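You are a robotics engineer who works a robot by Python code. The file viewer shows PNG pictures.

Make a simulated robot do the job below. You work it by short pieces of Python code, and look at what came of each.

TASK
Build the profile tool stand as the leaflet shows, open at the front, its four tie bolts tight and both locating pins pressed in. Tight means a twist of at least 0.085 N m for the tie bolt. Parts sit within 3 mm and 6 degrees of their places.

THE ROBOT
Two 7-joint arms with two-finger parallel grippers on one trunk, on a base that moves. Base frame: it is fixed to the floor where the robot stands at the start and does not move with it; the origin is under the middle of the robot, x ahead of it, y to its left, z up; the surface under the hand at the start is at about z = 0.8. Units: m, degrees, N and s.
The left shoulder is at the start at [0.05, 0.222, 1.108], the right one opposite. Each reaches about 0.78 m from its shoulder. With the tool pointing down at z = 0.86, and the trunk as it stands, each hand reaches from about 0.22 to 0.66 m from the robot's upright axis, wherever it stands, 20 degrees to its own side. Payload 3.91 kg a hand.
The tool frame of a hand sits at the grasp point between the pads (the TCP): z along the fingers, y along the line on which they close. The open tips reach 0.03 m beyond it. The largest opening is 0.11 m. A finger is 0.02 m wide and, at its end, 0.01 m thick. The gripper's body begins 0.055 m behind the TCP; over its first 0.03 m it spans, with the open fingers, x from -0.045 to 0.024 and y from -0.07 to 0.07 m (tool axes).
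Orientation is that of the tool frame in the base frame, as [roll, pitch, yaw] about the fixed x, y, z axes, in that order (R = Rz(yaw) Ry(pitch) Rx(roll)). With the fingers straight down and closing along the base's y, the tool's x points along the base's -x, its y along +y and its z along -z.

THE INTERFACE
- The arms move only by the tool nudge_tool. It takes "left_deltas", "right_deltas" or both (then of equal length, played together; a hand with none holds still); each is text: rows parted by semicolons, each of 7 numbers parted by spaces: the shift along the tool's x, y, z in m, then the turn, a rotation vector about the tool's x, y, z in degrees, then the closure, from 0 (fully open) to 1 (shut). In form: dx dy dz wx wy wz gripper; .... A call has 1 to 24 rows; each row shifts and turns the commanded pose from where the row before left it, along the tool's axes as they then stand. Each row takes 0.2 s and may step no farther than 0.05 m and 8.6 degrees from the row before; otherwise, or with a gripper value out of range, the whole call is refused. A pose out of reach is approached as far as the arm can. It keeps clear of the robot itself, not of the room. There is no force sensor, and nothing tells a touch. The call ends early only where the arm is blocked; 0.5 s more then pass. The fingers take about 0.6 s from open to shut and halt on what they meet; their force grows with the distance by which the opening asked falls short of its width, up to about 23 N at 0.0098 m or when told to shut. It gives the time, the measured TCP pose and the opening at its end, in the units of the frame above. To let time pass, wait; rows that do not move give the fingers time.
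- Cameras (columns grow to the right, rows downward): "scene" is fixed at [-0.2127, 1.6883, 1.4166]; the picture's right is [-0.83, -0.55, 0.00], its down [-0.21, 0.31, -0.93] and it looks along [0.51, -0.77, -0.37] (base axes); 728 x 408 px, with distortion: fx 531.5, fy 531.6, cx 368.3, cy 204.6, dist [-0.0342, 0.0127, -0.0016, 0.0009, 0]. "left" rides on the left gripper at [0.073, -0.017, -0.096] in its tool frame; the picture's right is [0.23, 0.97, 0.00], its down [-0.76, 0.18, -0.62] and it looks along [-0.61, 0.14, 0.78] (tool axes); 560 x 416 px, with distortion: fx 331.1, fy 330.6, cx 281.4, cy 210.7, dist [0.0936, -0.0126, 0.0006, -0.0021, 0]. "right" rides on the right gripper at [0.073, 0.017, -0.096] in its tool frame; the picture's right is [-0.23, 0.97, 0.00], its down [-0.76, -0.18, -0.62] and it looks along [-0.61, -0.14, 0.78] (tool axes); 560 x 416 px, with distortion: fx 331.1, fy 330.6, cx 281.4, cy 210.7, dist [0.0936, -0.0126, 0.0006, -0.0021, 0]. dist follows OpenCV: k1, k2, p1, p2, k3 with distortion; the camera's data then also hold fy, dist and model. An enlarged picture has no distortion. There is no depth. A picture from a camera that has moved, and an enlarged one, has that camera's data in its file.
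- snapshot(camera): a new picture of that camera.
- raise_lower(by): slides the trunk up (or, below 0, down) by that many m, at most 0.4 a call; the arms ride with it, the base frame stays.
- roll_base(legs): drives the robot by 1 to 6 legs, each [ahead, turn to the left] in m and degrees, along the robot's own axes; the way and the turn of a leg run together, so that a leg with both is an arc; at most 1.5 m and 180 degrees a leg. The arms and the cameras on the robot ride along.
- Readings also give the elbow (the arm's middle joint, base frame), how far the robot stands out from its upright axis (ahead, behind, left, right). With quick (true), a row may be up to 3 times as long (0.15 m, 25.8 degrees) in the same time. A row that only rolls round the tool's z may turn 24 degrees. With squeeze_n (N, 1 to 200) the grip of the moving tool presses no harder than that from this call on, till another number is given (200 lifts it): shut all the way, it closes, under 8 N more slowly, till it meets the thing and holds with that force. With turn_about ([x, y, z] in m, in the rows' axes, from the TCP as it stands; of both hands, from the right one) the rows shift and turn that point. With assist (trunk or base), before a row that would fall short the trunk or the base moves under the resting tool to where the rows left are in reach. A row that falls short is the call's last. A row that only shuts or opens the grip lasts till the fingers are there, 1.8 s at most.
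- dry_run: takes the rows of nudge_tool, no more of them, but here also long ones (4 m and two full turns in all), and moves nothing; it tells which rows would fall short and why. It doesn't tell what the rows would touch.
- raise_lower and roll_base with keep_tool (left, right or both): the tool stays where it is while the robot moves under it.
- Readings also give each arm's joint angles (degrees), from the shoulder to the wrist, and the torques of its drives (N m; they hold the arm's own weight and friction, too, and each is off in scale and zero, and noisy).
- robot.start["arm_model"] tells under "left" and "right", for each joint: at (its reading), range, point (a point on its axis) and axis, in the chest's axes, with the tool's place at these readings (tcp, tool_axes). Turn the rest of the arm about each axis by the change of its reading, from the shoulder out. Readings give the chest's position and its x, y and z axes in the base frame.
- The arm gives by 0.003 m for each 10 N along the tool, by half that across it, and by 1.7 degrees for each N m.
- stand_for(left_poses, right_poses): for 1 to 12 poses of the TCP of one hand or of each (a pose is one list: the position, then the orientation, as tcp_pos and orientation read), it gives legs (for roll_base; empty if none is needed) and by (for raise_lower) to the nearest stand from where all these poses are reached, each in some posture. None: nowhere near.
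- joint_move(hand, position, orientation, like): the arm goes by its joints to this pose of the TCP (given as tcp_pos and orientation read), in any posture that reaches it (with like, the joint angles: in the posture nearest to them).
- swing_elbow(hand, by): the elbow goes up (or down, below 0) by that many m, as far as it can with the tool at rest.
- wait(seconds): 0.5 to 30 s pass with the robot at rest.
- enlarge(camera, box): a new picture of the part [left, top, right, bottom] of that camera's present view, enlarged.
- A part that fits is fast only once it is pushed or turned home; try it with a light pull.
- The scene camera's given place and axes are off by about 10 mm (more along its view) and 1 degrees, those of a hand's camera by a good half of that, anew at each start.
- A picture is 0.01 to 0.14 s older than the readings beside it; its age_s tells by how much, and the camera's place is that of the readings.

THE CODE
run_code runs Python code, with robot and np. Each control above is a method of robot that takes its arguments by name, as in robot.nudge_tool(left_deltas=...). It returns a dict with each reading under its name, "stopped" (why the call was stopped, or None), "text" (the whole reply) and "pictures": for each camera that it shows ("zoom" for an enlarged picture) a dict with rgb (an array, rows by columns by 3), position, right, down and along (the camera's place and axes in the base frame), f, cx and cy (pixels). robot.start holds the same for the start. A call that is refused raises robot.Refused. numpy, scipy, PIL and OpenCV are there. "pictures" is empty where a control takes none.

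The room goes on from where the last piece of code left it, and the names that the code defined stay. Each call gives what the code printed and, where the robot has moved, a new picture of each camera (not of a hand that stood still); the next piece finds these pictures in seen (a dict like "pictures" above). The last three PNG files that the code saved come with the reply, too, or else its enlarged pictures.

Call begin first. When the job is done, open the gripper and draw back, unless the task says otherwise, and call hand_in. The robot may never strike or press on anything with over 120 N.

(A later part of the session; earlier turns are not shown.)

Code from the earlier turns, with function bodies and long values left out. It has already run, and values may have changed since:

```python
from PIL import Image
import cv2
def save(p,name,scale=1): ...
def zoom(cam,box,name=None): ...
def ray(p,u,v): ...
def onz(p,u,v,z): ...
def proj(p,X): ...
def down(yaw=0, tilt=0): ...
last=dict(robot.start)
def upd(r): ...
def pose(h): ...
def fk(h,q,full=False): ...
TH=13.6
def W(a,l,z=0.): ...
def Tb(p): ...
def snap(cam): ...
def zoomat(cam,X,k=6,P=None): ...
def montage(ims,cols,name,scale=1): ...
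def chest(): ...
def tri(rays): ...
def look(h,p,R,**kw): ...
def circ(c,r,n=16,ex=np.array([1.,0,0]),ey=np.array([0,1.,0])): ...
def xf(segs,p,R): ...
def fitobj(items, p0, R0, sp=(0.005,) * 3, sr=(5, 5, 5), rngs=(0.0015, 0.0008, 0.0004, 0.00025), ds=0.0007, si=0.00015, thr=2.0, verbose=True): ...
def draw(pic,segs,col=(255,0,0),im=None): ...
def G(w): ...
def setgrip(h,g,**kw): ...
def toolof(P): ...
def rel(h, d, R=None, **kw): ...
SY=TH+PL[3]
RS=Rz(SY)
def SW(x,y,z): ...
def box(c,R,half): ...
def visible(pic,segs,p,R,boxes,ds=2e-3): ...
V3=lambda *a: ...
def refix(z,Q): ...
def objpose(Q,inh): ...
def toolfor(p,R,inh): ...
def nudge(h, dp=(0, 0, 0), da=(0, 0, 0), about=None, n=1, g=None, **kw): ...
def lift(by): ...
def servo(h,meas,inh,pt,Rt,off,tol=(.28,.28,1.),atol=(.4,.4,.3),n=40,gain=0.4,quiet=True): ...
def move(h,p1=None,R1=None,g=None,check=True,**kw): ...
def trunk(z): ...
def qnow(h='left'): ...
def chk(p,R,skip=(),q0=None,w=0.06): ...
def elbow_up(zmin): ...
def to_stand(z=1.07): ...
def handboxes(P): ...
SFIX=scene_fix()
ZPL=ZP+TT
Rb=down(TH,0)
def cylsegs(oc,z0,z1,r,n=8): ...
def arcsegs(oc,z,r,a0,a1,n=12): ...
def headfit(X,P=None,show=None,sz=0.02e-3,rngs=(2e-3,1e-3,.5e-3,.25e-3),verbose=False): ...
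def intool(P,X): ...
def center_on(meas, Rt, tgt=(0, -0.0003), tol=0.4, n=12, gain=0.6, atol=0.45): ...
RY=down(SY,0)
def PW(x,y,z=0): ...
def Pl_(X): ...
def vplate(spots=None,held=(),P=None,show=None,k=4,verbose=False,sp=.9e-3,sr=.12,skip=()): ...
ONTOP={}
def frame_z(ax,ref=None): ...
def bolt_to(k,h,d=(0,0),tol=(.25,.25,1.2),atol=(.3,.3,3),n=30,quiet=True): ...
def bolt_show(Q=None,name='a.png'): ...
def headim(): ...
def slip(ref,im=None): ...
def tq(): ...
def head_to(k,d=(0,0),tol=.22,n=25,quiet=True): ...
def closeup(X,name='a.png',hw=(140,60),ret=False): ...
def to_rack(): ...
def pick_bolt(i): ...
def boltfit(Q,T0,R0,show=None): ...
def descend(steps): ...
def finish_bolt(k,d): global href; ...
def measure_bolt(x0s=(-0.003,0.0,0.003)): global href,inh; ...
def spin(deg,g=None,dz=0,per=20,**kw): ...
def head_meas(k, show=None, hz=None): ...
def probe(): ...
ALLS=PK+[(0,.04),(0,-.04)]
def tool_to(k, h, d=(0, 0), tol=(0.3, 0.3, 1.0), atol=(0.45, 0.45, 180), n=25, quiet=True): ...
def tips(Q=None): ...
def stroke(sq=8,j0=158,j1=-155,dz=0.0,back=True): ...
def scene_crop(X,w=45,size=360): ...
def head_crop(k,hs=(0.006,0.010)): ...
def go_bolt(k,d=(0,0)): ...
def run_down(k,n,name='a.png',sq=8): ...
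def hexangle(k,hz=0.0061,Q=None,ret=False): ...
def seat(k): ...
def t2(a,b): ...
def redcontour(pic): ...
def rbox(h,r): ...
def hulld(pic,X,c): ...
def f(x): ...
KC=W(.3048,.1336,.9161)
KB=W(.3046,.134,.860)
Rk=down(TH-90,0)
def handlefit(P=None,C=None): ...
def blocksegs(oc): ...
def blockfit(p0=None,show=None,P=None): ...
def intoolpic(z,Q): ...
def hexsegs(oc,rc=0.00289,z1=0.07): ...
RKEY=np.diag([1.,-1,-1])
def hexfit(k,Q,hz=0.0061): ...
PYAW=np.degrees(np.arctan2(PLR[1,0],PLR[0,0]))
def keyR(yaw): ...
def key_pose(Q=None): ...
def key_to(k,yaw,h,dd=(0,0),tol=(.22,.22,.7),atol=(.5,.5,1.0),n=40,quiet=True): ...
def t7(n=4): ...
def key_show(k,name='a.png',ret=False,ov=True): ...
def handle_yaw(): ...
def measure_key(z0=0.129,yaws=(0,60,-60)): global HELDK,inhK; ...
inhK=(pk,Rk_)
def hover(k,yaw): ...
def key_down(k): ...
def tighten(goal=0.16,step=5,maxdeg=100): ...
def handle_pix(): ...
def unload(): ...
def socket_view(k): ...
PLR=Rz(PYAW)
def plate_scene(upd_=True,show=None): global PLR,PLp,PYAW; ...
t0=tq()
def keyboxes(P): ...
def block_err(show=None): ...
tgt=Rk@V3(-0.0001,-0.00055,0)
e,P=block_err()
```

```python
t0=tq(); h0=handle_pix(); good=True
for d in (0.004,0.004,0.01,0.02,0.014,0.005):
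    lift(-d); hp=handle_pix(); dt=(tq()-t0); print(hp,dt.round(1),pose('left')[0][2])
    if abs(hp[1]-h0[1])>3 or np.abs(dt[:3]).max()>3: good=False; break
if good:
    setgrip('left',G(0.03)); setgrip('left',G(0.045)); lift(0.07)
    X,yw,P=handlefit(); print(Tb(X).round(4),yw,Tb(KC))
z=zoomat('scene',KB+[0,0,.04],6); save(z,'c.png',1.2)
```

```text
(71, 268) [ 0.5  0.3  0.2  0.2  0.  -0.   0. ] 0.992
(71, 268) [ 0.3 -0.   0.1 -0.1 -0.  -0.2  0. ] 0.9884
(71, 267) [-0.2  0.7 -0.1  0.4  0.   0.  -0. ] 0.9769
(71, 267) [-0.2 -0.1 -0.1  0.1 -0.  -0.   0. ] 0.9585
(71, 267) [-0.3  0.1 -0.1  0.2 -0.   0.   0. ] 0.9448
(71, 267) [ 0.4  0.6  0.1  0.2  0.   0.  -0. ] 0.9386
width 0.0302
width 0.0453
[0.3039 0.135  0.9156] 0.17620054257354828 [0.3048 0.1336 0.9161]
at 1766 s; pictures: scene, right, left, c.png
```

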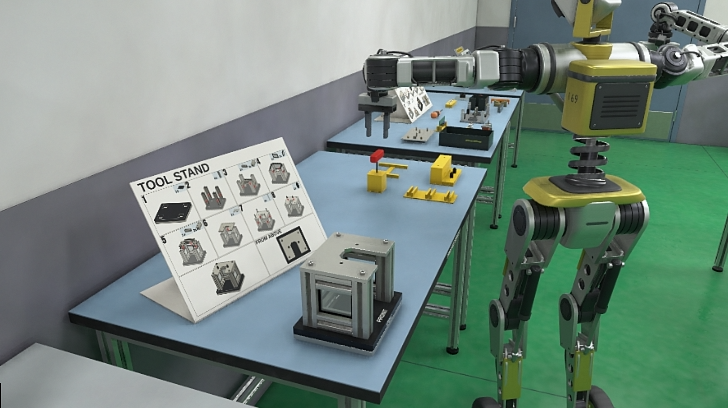

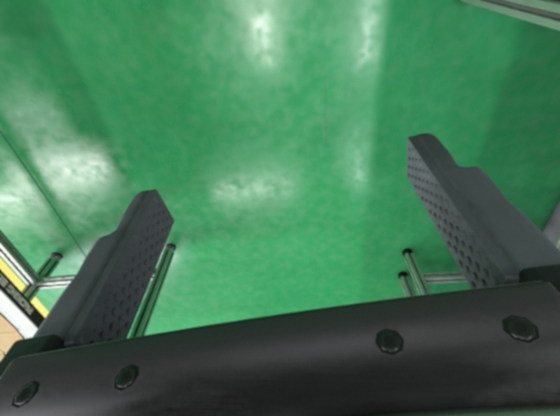

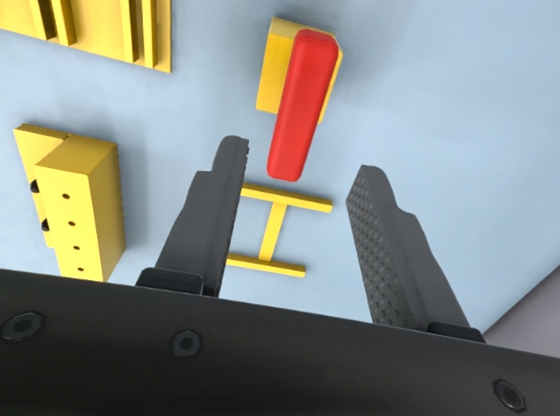

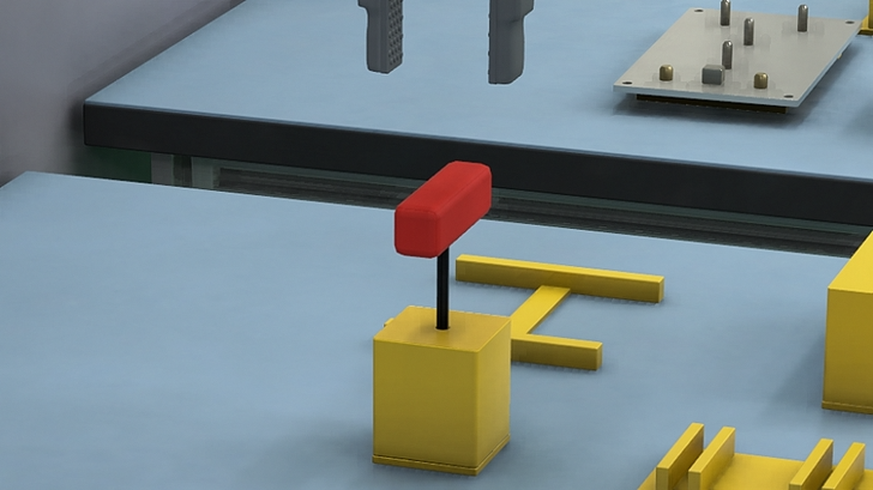

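```python
rel('left',[0,0,0.03],verbose=False)
PX=[W(.0907,-.0306,.825),W(.0907,-.0806,.825)]
R1=down(TH,15); chk(W(.02,-.055,.90),R1)
move('left',W(.15,0.03,1.03),down(TH-40,5)); move('left',W(.03,-.055,1.0),R1); trunk(1.12)
PA=look('left',W(.02,-.055,.90),R1); zAs=[zoomat('left',X,6,PA) for X in PX]
R2=down(TH-20,0); PB=look('left',W(.085,-.02,.93),R2); zBs=[zoomat('left',X,6,PB) for X in PX]
gm=lambda z:(255*(z['rgb']/255.)**0.55).astype(np.uint8)
montage([gm(z) for z in zAs+zBs],2,'a.png'); print(qnow(),last['left_elbow'],last['chest position'])
```

```text
ik [  80.   33. -107.  108.   65.  -84.  143.] err 0.0 margin 29.0 (np.float64(0.04), 'bolts', 'body')
left at [0.5408 0.1654 1.031 ] err mm [-1.3  3.4  1. ] deg [ 0.13  0.05 -0.09] w 0.0453
left at [0.4468 0.0497 0.9985] err mm [ 1.3 -1.5 -1.5] deg [-0.19 -0.05 -0.05] w 0.0453
left at [0.4355 0.0482 0.9001] err mm [-0.2 -0.6  0.1] deg [ 0.42 -0.1   0.4 ] w 0.0453
left at [0.4905 0.0985 0.9294] err mm [-0.2  0.4 -0.6] deg [-0.47  0.26 -0.3 ] w 0.0453
[ 81.   55.9 -79.2 114.9  87.  -94.6  99.9] [0.555, 0.381, 1.0944] [0.0591, 0.2483, 1.1188]
at 1774 s; pictures: scene, right, left, a.png
```

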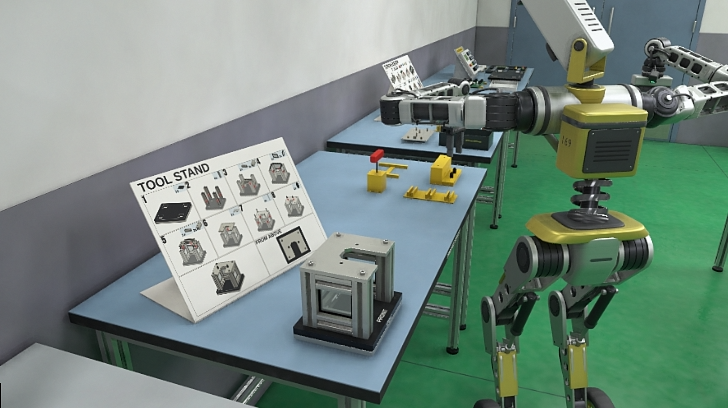

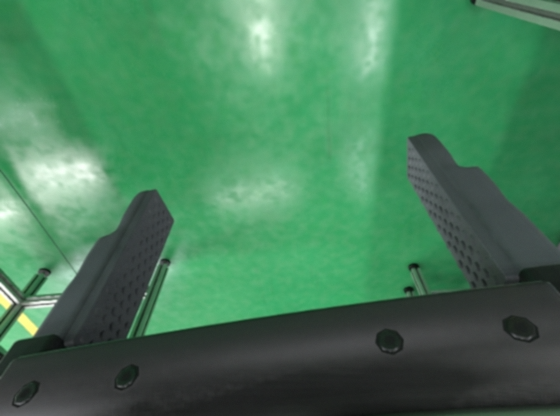

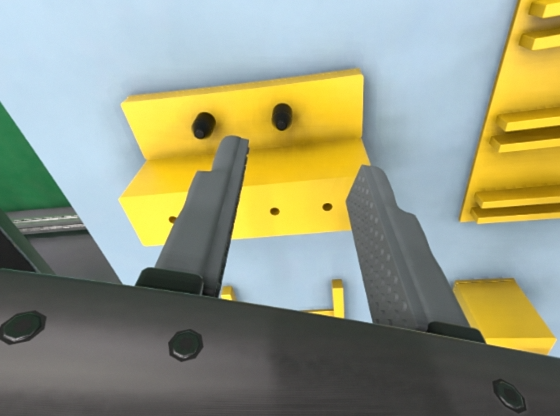

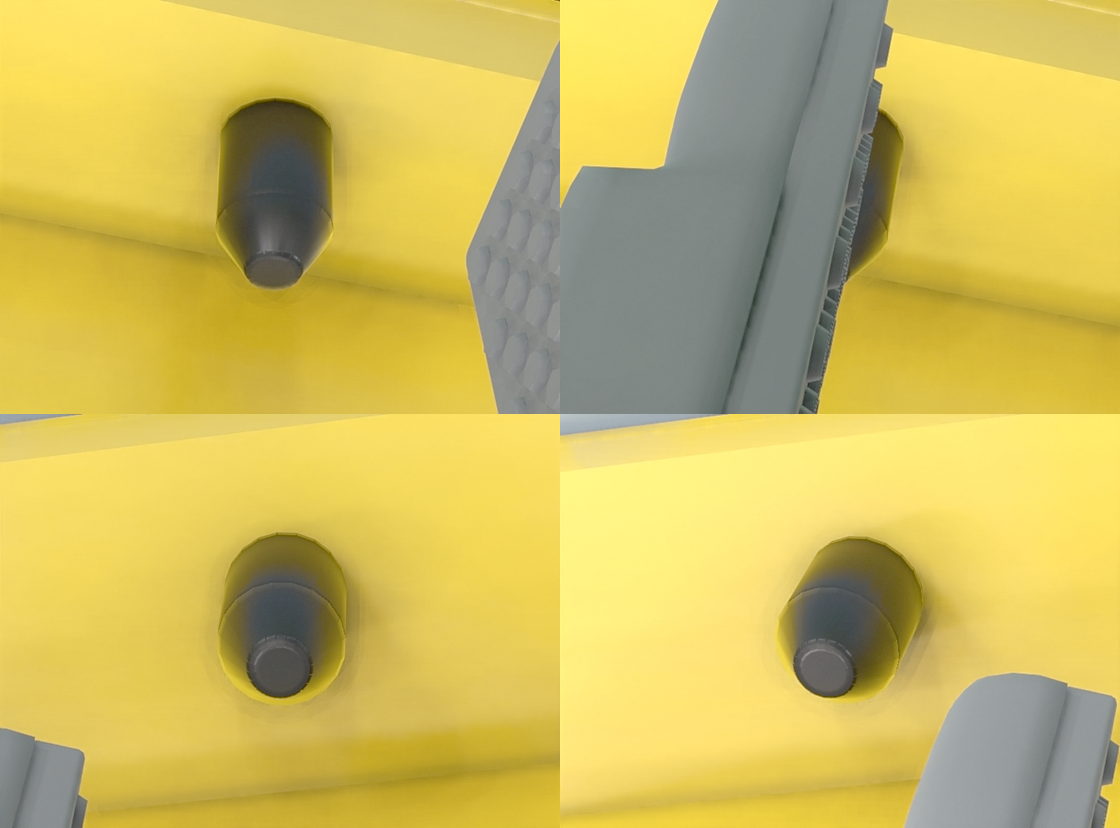

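```python
X,e=tri([ray(zAs[0],273,269),ray(zBs[0],279,668-414)]); print(Tb(X).round(4),e)
Y=onz(zBs[1],824-560,669-414,X[2]); print(Tb(Y).round(4))
def pinsegs(oc,r=.006,h1=.013,h2=.020,r2=.003,base=True):
    S_=cylsegs(oc,0.001,h1-.0005,r,3)+arcsegs(oc,h2-.0002,r2,120,240,8)
    if base: S_+=arcsegs(oc,0.0002,r,-80,80)
    return S_
for r in (.006,.0065):
  for h in (.018,.019,.020,.021,.022):
    p0=X-[0,0,h]; items=[(z,pinsegs(z['position']-p0,r,h-.007,h)) for z in (zAs[0],zBs[0])]
    print(r,h,end=' '); p,R=fitobj(items,p0,np.eye(3),sp=(1e-3,)*3,sr=(.01,)*3,rngs=(1e-3,.6e-3,.3e-3),ds=.5e-3)
p0=X-[0,0,.02]
montage([draw(z,xf(pinsegs(z['position']-p0)+arcsegs(z['position']-p0,.013,.006,-90,90),p0,np.eye(3)),im=gm(z)) for z in (zAs[0],zBs[0])],2,'a.png')
```

```text
[ 0.0929 -0.0306  0.8325] [0.0106 0.0106]
[ 0.0929 -0.0812  0.8325]
0.006 0.018 fit: n 68 / 136 med|e| mm 0.049 in0.1: 0.79 moved [-1.26 -0.35  0.14] [ 0. -0. -0.]
0.006 0.019 fit: n 89 / 140 med|e| mm 0.067 in0.1: 0.61 moved [-0.6  -0.35 -0.76] [ 0.  0. -0.]
0.006 0.02 fit: n 95 / 148 med|e| mm 0.076 in0.1: 0.59 moved [-0.57 -0.35  0.21] [ 0.  0. -0.]
0.006 0.021 fit: n 116 / 160 med|e| mm 0.072 in0.1: 0.58 moved [-0.51 -0.38  1.15] [ 0. -0. -0.]
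0.006 0.022 fit: n 123 / 168 med|e| mm 0.062 in0.1: 0.61 moved [-0.58  0.09  1.97] [-0. -0.  0.]
0.0065 0.018 fit: n 145 / 160 med|e| mm 0.035 in0.1: 0.74 moved [-0.13  0.02 -1.79] [ 0.  0. -0.]
0.0065 0.019 fit: n 154 / 164 med|e| mm 0.038 in0.1: 0.73 moved [-0.12  0.02 -0.8 ] [ 0.  0. -0.]
0.0065 0.02 fit: n 166 / 172 med|e| mm 0.043 in0.1: 0.68 moved [-0.11  0.02  0.2 ] [ 0.  0. -0.]
0.0065 0.021 fit: n 179 / 184 med|e| mm 0.043 in0.1: 0.71 moved [-0.12  0.02  1.18] [ 0. -0. -0.]
0.0065 0.022 fit: n 189 / 192 med|e| mm 0.092 in0.1: 0.53 moved [0.36 0.1  0.3 ] [-0. -0.  0.]
at 1774 s; pictures: a.png
```

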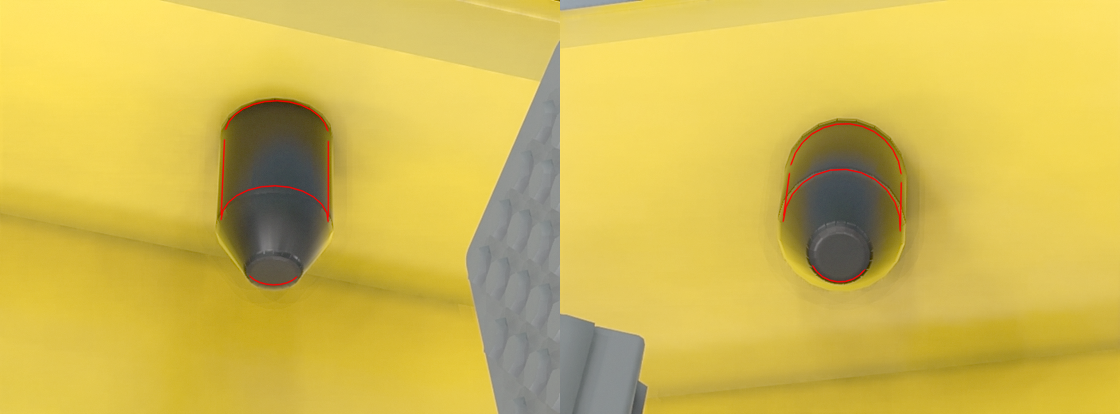

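```python
PINH=0.0195; PR=0.0065
def pinsegs(oc,base=True):
    S_=cylsegs(oc,0.001,0.0125,PR,3)+arcsegs(oc,PINH-.0002,.0032,130,230,8)
    if base: S_+=arcsegs(oc,0.0002,PR,-80,80)
    return S_
PB0=[W(.0928,-.0306,.813),W(.0928,-.0810,.813)]
def pinfit(X,P=None,show=None,sz=0.02e-3,rngs=(2e-3,1e-3,.5e-3,.3e-3)):
    P=snap('left') if P is None else P; z=zoomat('left',X+[0,0,.01],5,P)
    if 'fix' in P: z=refix(z,P)
    z['rgb']=(255*(z['rgb']/255.)**0.7).astype(np.uint8)
    sg=visible(z,pinsegs(P['position']-X),X,np.eye(3),handboxes(P),0.6e-3)
    p,R=fitobj([(z,sg)],X,np.eye(3),sp=(3e-3,3e-3,sz),sr=(.01,.01,.01),rngs=rngs,ds=0.5e-3,verbose=False)
    if show: Image.fromarray(draw(z,xf(sg,p,R))).save(show)
    return p,P
def over_pin(i):
    setgrip('left',G(0.026))
    move('left',PB0[i]+[0,0,0.11],Rb,verbose=False); elbow_up(last['chest position'][2]-0.03)
    move('left',PB0[i]+[0,0,0.065],Rb,verbose=False)
    X,P=pinfit(PB0[i])
    for j in range(10):
        e=intool(P,X)[:2]-[0,-.0001]
        if abs(e[0])<.0006 and abs(e[1])<.0004: break
        nudge('left',Rb@V3(*(np.sign(e)*np.maximum(np.abs(e)*.5,np.abs(e)-.0005)),0)); X,P=pinfit(X)
    print(j,intool(P,X)*1000,Tb(X))
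    lift(-(intool(P,X)[2]-0.042)); X,P=pinfit(X); print(intool(P,X)*1000,Tb(X))
    lift(-(intool(P,X)[2]-0.0335)); X,P=pinfit(X,show='b.png'); print(intool(P,X)*1000,Tb(X),last['chest position'])
    im,_,_=scene_crop(X+[0,0,.012],50,500); Image.fromarray(im).save('a.png')
over_pin(0)
```

```text
width 0.0262
5 [ 0.5699 -0.1794 64.9019] [ 0.0925 -0.0302  0.813 ]
[ 0.0314 -0.2512 42.8164] [ 0.093  -0.0309  0.813 ]
[ 0.4139 -0.385  33.325 ] [ 0.0931 -0.0311  0.813 ] [0.0593, 0.2493, 1.092]
at 1780 s; pictures: scene, right, left, b.png, a.png
```

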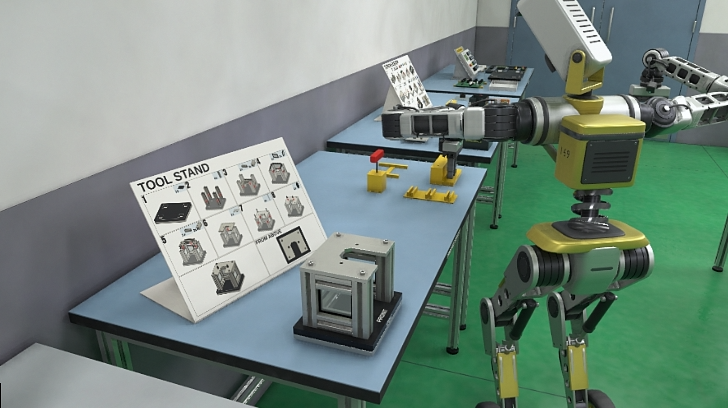

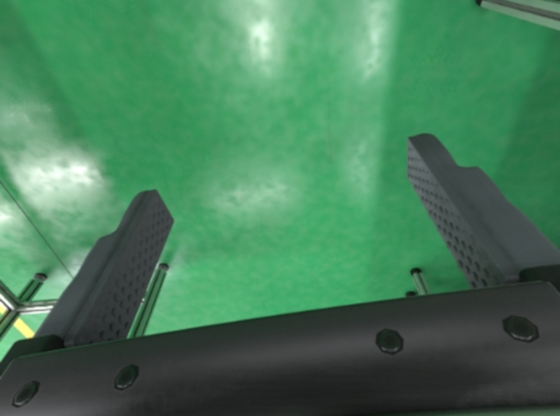

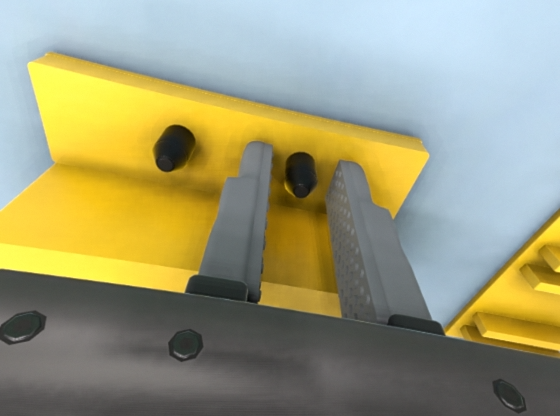

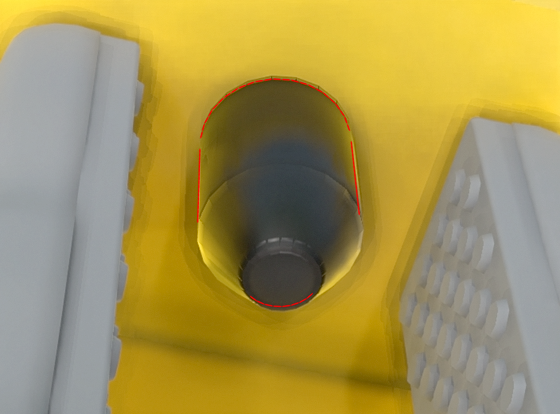

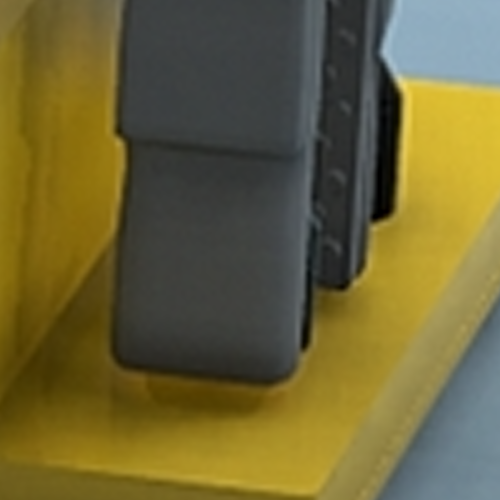

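```python
def take_pin():
    setgrip('left',G(0.017)); setgrip('left',1.0); assert 0.0105<last['left_width']<0.014
    lift(0.012); lift(0.05); print(last['left_width']); trunk(1.22)
    to_stand(1.10); print(last['left_width'],qnow())
take_pin()
move('left',SW(-0.02,0.0,ZPL+0.075),RY); plate_scene()
HELDP=[(V3(0,0,.026),np.eye(3),[.007,.007,.017])]
Q=vplate(spots=ALLS,held=HELDP,verbose=True); tp,tR=toolof(Q); closeup(tp+tR@[0,0,.031],hw=(190,55))
```

```text
width 0.0172
width 0.0116
0.0116
base [-0.2995  0.2282] hd -82.8 reading [0.0612, 0.2492, -69.2]
base [-0.3399  0.5735] hd -83.4 reading [-0.0624, 0.5708, -69.8]
base [-0.3405  0.5721] hd 0.1 reading [-0.0599, 0.5735, 13.7]
0.0116 [  86.3   56.1  -72.8  108.3   92.6 -103.9   52.4]
left at [0.2937 0.9445 1.025 ] err mm [-0.8 -0.5 -1.2] deg [-0.29 -0.07 -0.15] w 0.0116
fit: n 1115 / 1116 med|e| mm 0.052 in0.1: 0.79 moved [0.   0.02 0.  ] [-0.   -0.   -0.01]
plate [0.38 0.45 0.  ] [-0.   -0.   -0.14]
fit: n 217 / 235 med|e| mm 0.019 in0.1: 0.96 moved [-1.16  0.85 -0.67] [ 0.03 -0.1   0.  ]
at 1797 s; pictures: scene, right, left, a.png
```

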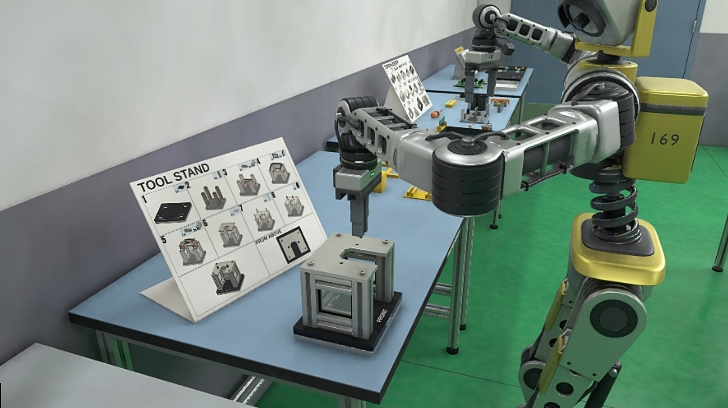

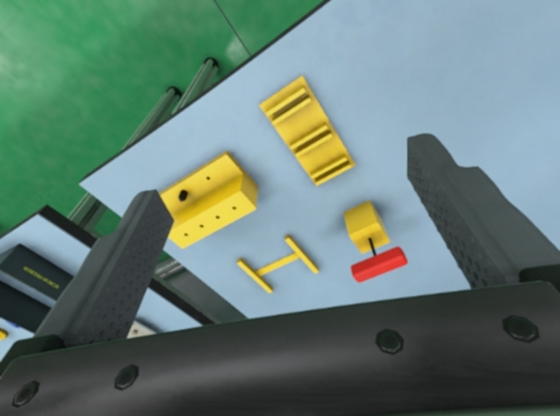

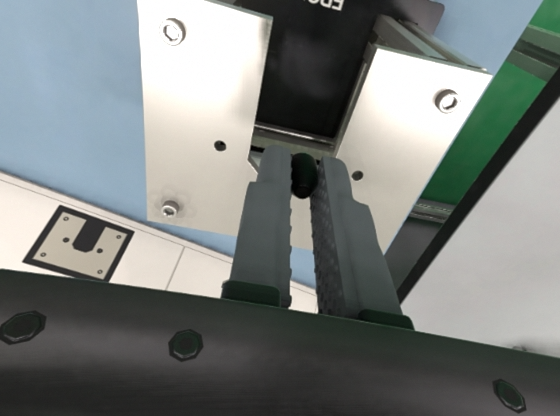

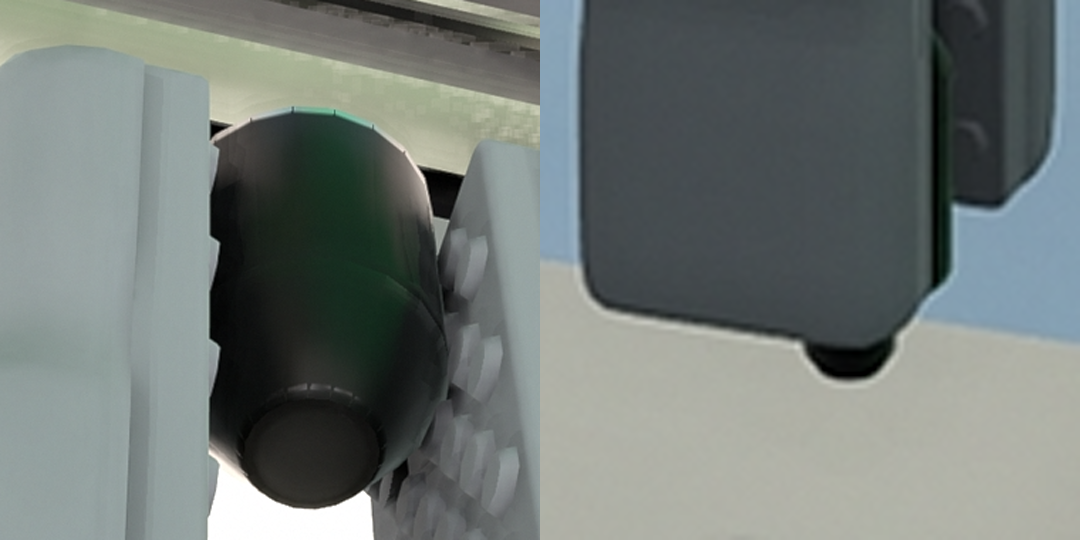

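```python
def pin_views(yaws=(20,-70,-25)):
    V_=[]
    for yaw in yaws:
        move('left',SW(0.025,-0.02,ZPL+0.055),down(SY+yaw,0),verbose=False)
        Q=vplate(spots=ALLS,held=HELDP,verbose=True); tp,tR=toolof(Q); T=tp+tR@[0,0,0.03]
        Ps=refix(snap('scene'),SFIX); z=refix(zoomat('scene',T,6,Ps),SFIX); V_.append(intoolpic(z,Q))
    return V_
def tcrop(z,X,w=45,size=480,segs=(),g=0.6):
    u,v=proj(z,X)[0]; s=size/(2*w); M=np.array([[s,0,size/2-s*u],[0,s,size/2-s*v]]); im=cv2.warpAffine(z['rgb'].astype(np.uint8),M,(size,size),flags=cv2.INTER_CUBIC)
    im=(255*(im/255.)**g).astype(np.uint8)
    for a,b in segs:
        for w_ in proj(z,np.linspace(a,b,3)): cv2.circle(im,tuple(np.round(M@np.r_[w_,1]).astype(int)),1,(255,0,0),-1)
    return im,M
PV=pin_views()
montage([tcrop(z,V3(0,0,.03))[0] for z in PV],3,'a.png')
```

```text
fit: n 189 / 191 med|e| mm 0.018 in0.1: 0.75 moved [ 0.67  0.08 -0.45] [ 0.08 -0.02  0.11]
fit: n 140 / 145 med|e| mm 0.009 in0.1: 0.95 moved [ 0.49 -0.42 -0.13] [-0.    0.01  0.04]
fit: n 125 / 147 med|e| mm 0.013 in0.1: 0.92 moved [-1.7  -0.14  1.48] [-0.05 -0.05  0.06]
at 1802 s; pictures: scene, left, a.png
```

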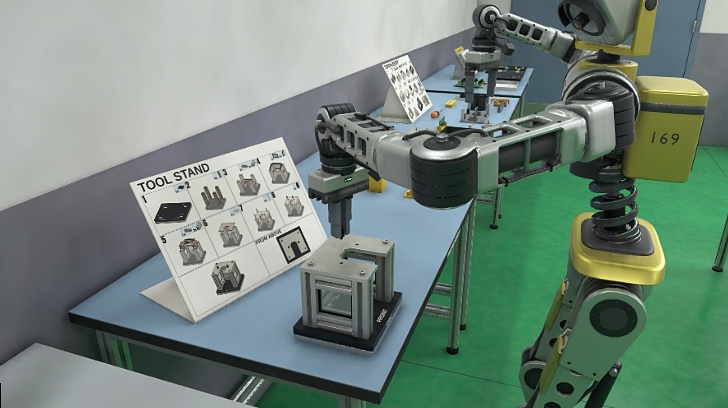

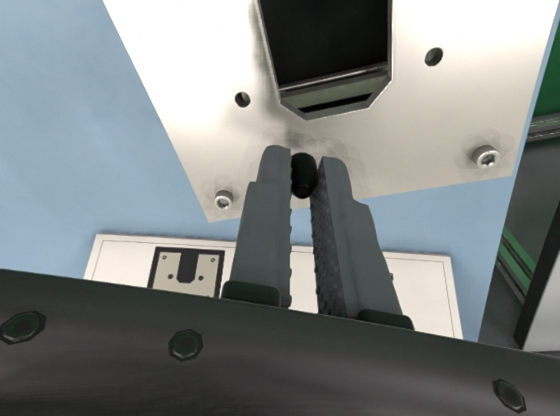

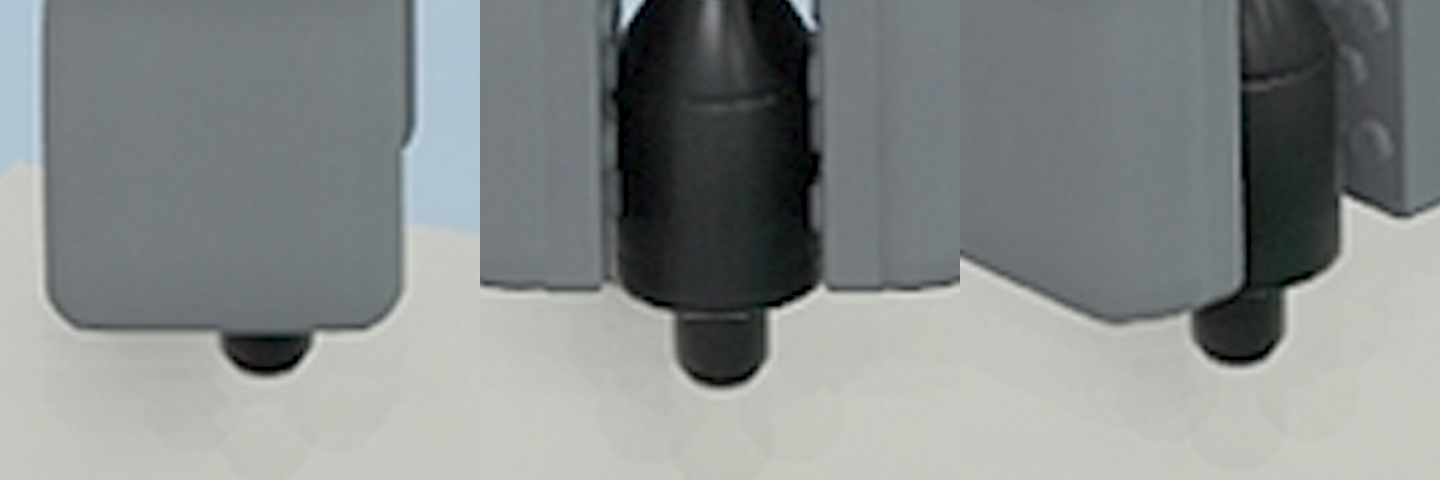

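```python
inhP=(V3(.0017,0,.0311),RKEY.copy()); HELDP=[(V3(.0017,0,.025),np.eye(3),[.007,.007,.014])]
PH=[(0,-.04),(0,.04)]
def vp(): return vplate(spots=ALLS,held=HELDP)
def pin_to(j,h,yaw=20,dd=(0,0),tol=(.22,.22,.7),atol=(.4,.4,2),n=40):
    return servo('left',vp,inhP,PW(PH[j][0]+dd[0]/1000,PH[j][1]+dd[1]/1000,h),down(PYAW+yaw,0)@inhP[1],np.zeros(3),tol=tol,atol=atol,n=n)
def pin_show(j,name='a.png',ov=True):
    X=PW(*PH[j],0); Q=vp(); p,R=objpose(Q,inhP); print('pin',(Pl_(p)*1000).round(2),np.degrees((PLR.T@R)[:2,2]).round(2))
    z=refix(zoomat('left',X+[0,0,.005],6,Q),Q); Ps=refix(snap('scene'),SFIX); z2=refix(zoomat('scene',X,6,Ps),SFIX)
    sg=(circ(X,.0034,16)+xf(circ(V3(0,0,0),.0065,24)+circ(V3(0,0,-.0064),.00295,12),p,R)) if ov else []
    montage([tcrop(z,X+[0,0,.005],150,540,sg,.8)[0],tcrop(z2,X+[0,0,.004],40,540,sg,.8)[0]],2,name)
tpt,tRt=toolfor(PW(*PH[0],0.02),down(PYAW+20,0)@inhP[1],inhP); move('left',tpt,tRt)
pin_to(0,0.019,tol=(1,1,2),atol=(.5,.5,2)); lift(-0.008); pin_to(0,0.0100); pin_show(0); print(qnow(),last['chest position'])
```

```text
left at [0.3249 0.9131 1.0015] err mm [-0.2  0.8 -0.8] deg [-0.5   0.39 -0.03] w 0.0116
servo ok 1 [-0.17  0.43  1.35] [ 0.11  0.12 -0.  ]
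servo ok 15 [-0.2  -0.16  0.33] [ 0.08  0.11 -0.05]
pin [ -0.2  -40.16  10.33] [ 0.11 -0.08]
[ 76.4  50.9 -78.4 100.2  81.8 -92.6  68.4] [-0.0625, 0.5725, 1.2163]
at 1811 s; pictures: scene, right, left, a.png
```

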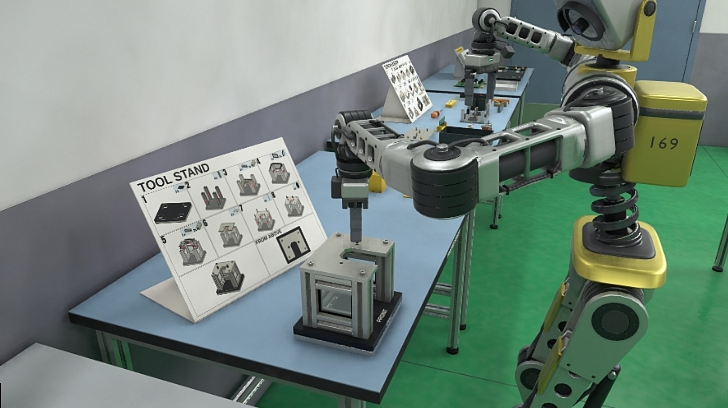

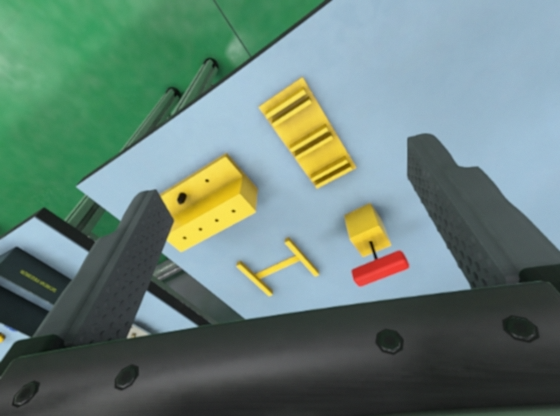

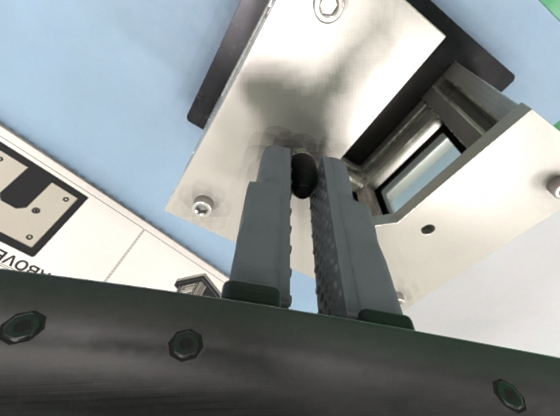

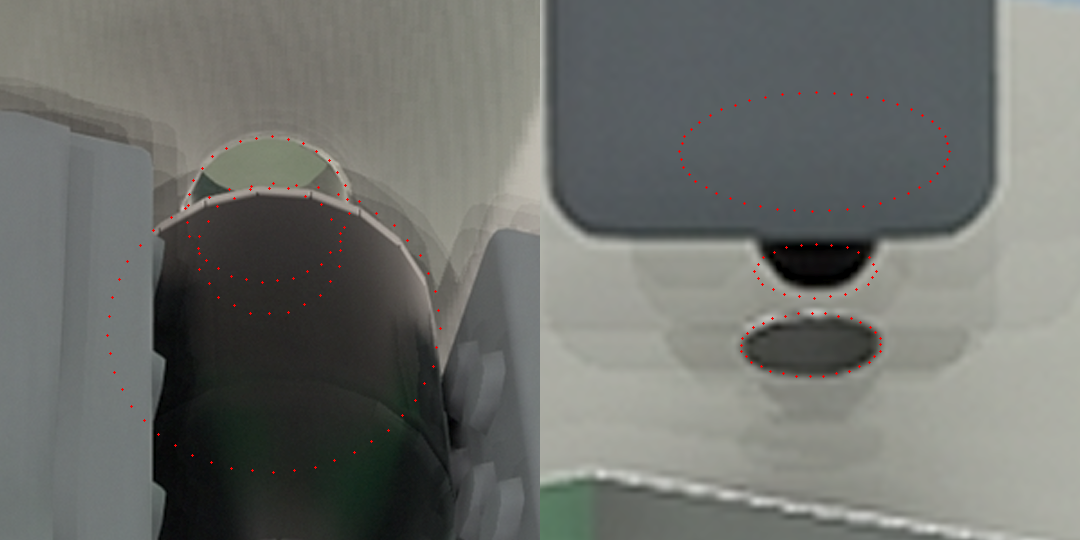

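```python
def tqm(n=3):
    v=[tq()]
    for i in range(n-1): upd(robot.wait(seconds=0.5)); v.append(tq())
    return np.mean(v,0)
def force(t0,t=None):
    # force of the surroundings on the tool, in stand axes
    t=tqm() if t is None else t; P,T,pts,axs=fk('left',qnow(),True); A=chest()[1]
    J=np.cross(axs,P+T@[0,0,.03]-pts); w=np.array([1,.7,1,1.5,2,2,0])[:,None]
    return RS.T@A@np.linalg.lstsq(J*w,-(t-t0)*w[:,0],rcond=None)[0]
def pinz():
    p,R=objpose(vp(),inhP); return Pl_(p)*1000
PBOX=[257,135,350,204]
def pinim(): return np.asarray(zoom('left',PBOX)['rgb']).astype(np.uint8)
def pinslip(ref):
    g=lambda a: cv2.Laplacian(cv2.GaussianBlur(np.log(cv2.cvtColor(a,cv2.COLOR_RGB2GRAY).astype(np.float32)+15),(0,0),2),cv2.CV_32F)
    r=cv2.matchTemplate(g(pinim()),g(ref)[300:395,235:320],cv2.TM_CCOEFF_NORMED); _,m,_,l=cv2.minMaxLoc(r); return l[0]-235,l[1]-300,round(m,2)
pref=pinim(); Image.fromarray(pref).save('b.png')
T0=tqm(5); tot=0
for d in (2,2,2,2,2):
    lift(-d/1000); tot+=d; F=force(T0); print(tot,pinz().round(2),F.round(1),pinslip(pref))
    if F[2]>25: break
pin_show(0,ov=False)
```

```text
2 [  0.11 -39.79   8.07] [-0.3  0.1  0.4] (0, 0, 1.0)
4 [  0.06 -39.72   6.7 ] [0.4 0.8 1.3] (0, 0, 1.0)
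6 [  0.06 -39.7    5.63] [-0.2  0.7  3.1] (0, 0, 1.0)
8 [  0.16 -39.61   4.91] [-0.2  1.   5.4] (0, 0, 0.99)
10 [  0.11 -39.63   3.83] [-0.9  1.3  9. ] (0, 0, 0.99)
pin [  0.11 -39.61   3.83] [-0.05 -0.15]
at 1821 s; pictures: scene, right, left, b.png, a.png
```

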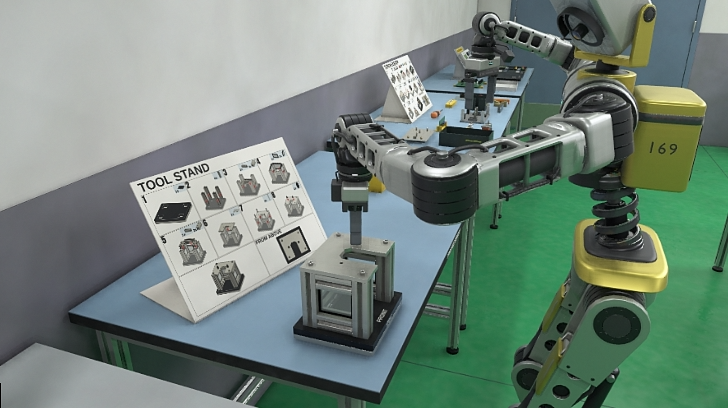

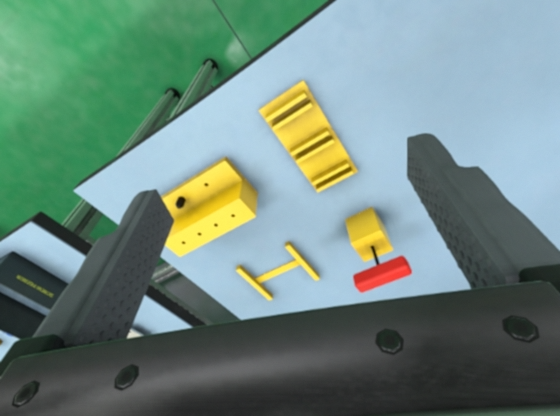

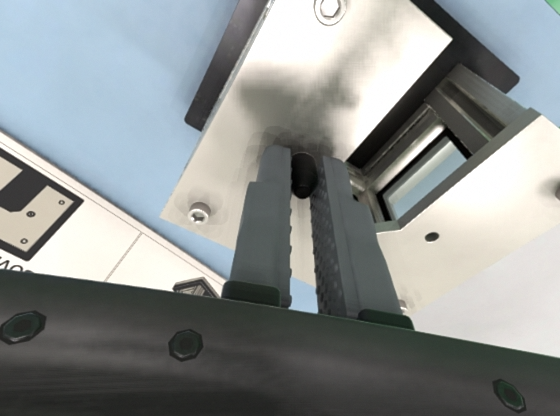

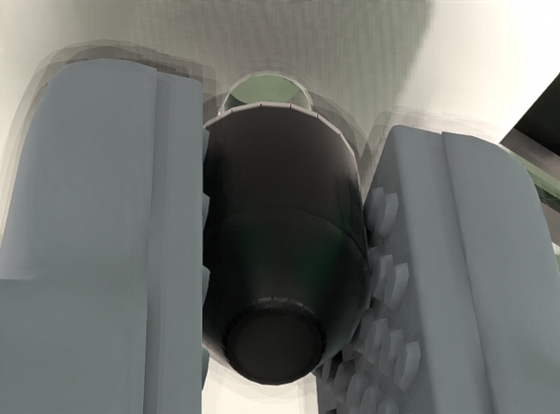

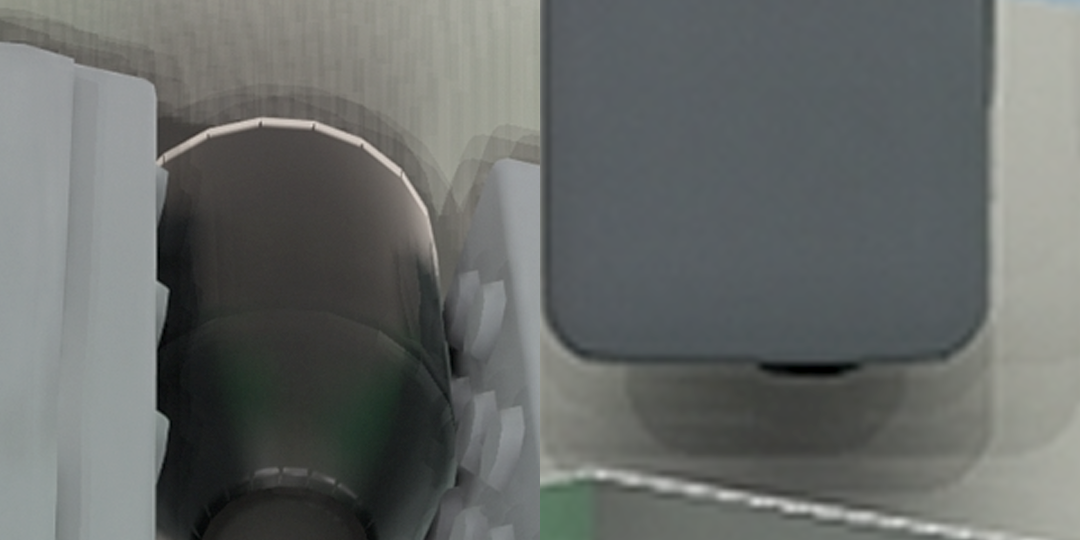

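```python
upd(robot.wait(seconds=0.5)); print('now',pinz().round(2),force(T0).round(1),pinslip(pref),last['left_width'],'pressed so far',tot)
for d in (2,2,2,2,2,2):
    lift(-d/1000); tot+=d; F=force(T0); pz=pinz(); s=pinslip(pref); print(tot,pz.round(2),F.round(1),s)
    if F[2]>28 or pz[2]<0.1 or abs(s[1])>6: break
pin_show(0,ov=False)
```

```text
now [  0.09 -39.63   3.85] [-0.8  1.3  9. ] (0, 0, 0.99) 0.0116 pressed so far 10
12 [  0.   -39.73   3.45] [-1.   1.5 10.6] (0, 0, 0.99)
14 [  0.17 -39.65   2.65] [-1.3  1.9 13.1] (0, 0, 0.99)
16 [  0.13 -39.61  -0.66] [-1.2  1.5 10.5] (0, 1, 0.96)
pin [  0.13 -39.61  -0.66] [-0.12 -0.19]
at 1828 s; pictures: scene, right, left, a.png
```

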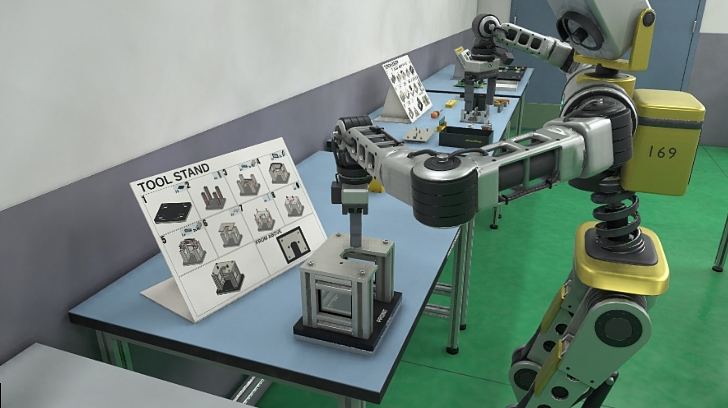

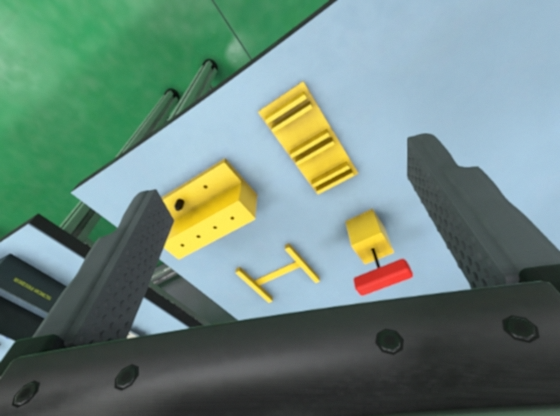

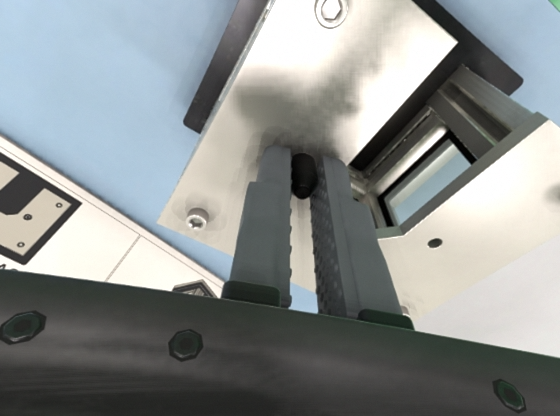

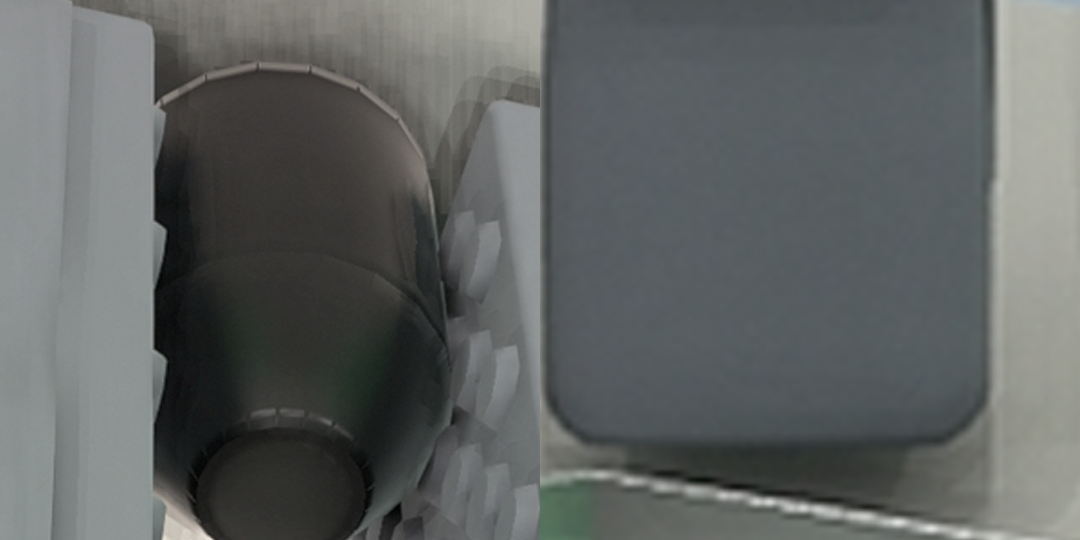

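```python
def seat_and_pull():
    for d in (2,2):
        lift(-d/1000); F=force(T0); print('press',pinz().round(2),F.round(1),pinslip(pref))
    for i in range(12):
        lift(0.003 if F[2]>8 else 0.0015); F=force(T0); pz=pinz(); print('ease',pz.round(2),F.round(1),pinslip(pref))
        if F[2]<-3.0 or pz[2]>1.0: break
    return F,pz
F,pz=seat_and_pull()
```

```text
press [  0.11 -39.64  -0.65] [-1.6  2.  14.4] (0, 2, 0.96)
press [  0.17 -39.71  -2.26] [-1.8  1.9 14.7] (1, 17, 0.95)
ease [  0.17 -39.7   -2.26] [-1.4  1.5 10.4] (1, 17, 0.95)
ease [  0.17 -39.68  -2.27] [0.1 1.  5.1] (1, 17, 0.95)
ease [  0.07 -39.7   -2.2 ] [0.2 0.2 0.3] (1, 17, 0.96)
ease [  0.06 -39.7   -2.18] [-0.1 -0.2 -2.3] (1, 17, 0.96)
ease [  0.06 -39.71  -2.04] [-0.8 -0.7 -7.8] (1, 17, 0.96)
at 1840 s; pictures: scene, right, 7615_zoom.png, 7616_zoom.png, 7617_zoom.png
```

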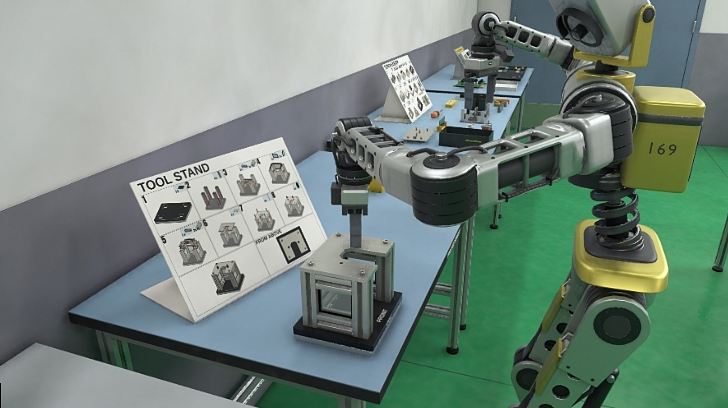

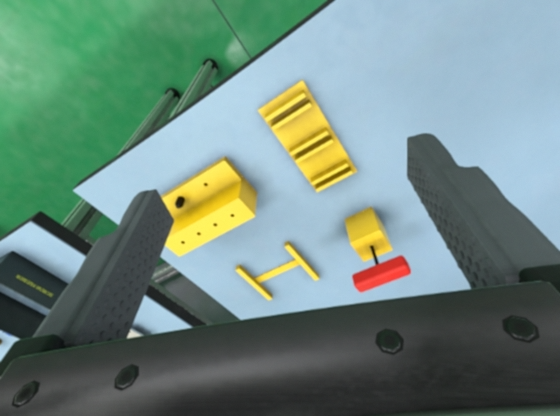

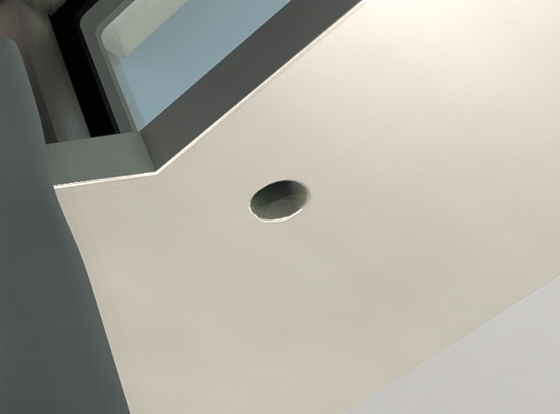

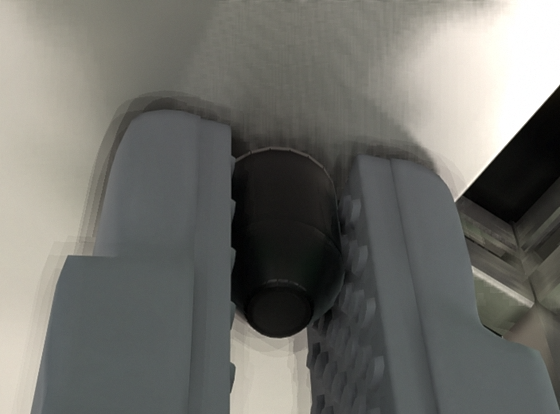

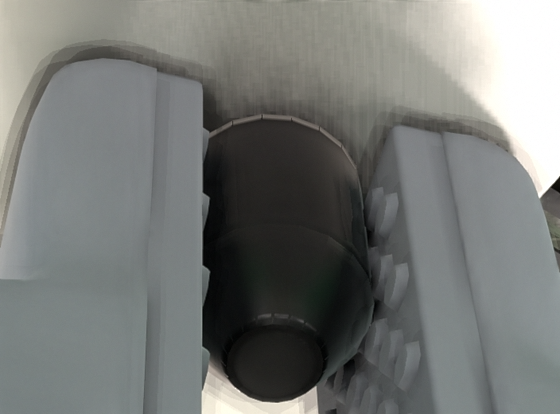

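```python
lift(-0.002); print(force(T0).round(1))
setgrip('left',G(0.026)); lift(0.035)
ONTOP['p0']=(*PH[0],.007,.021); plate_scene()
def pin_look(j):
    Ps=refix(snap('scene'),SFIX); X=PW(*PH[j],0); z2=refix(zoomat('scene',X+[0,0,.01],6,Ps),SFIX)
    sg=xf(pinsegs(z2['position']-X),X,np.eye(3))
    return [tcrop(z2,X+[0,0,.009],50,540,(),.6)[0],tcrop(z2,X+[0,0,.009],50,540,sg,.6)[0]]
lift(0.02); montage(pin_look(0),2,'a.png')
```

```text
[-1.2 -0.2 -3.1]
width 0.0253
fit: n 1091 / 1092 med|e| mm 0.053 in0.1: 0.80 moved [ 0.02 -0.04  0.  ] [-0. -0. -0.]
plate [0.39 0.41 0.  ] [-0.   -0.   -0.14]
at 1844 s; pictures: scene, right, left, a.png
```

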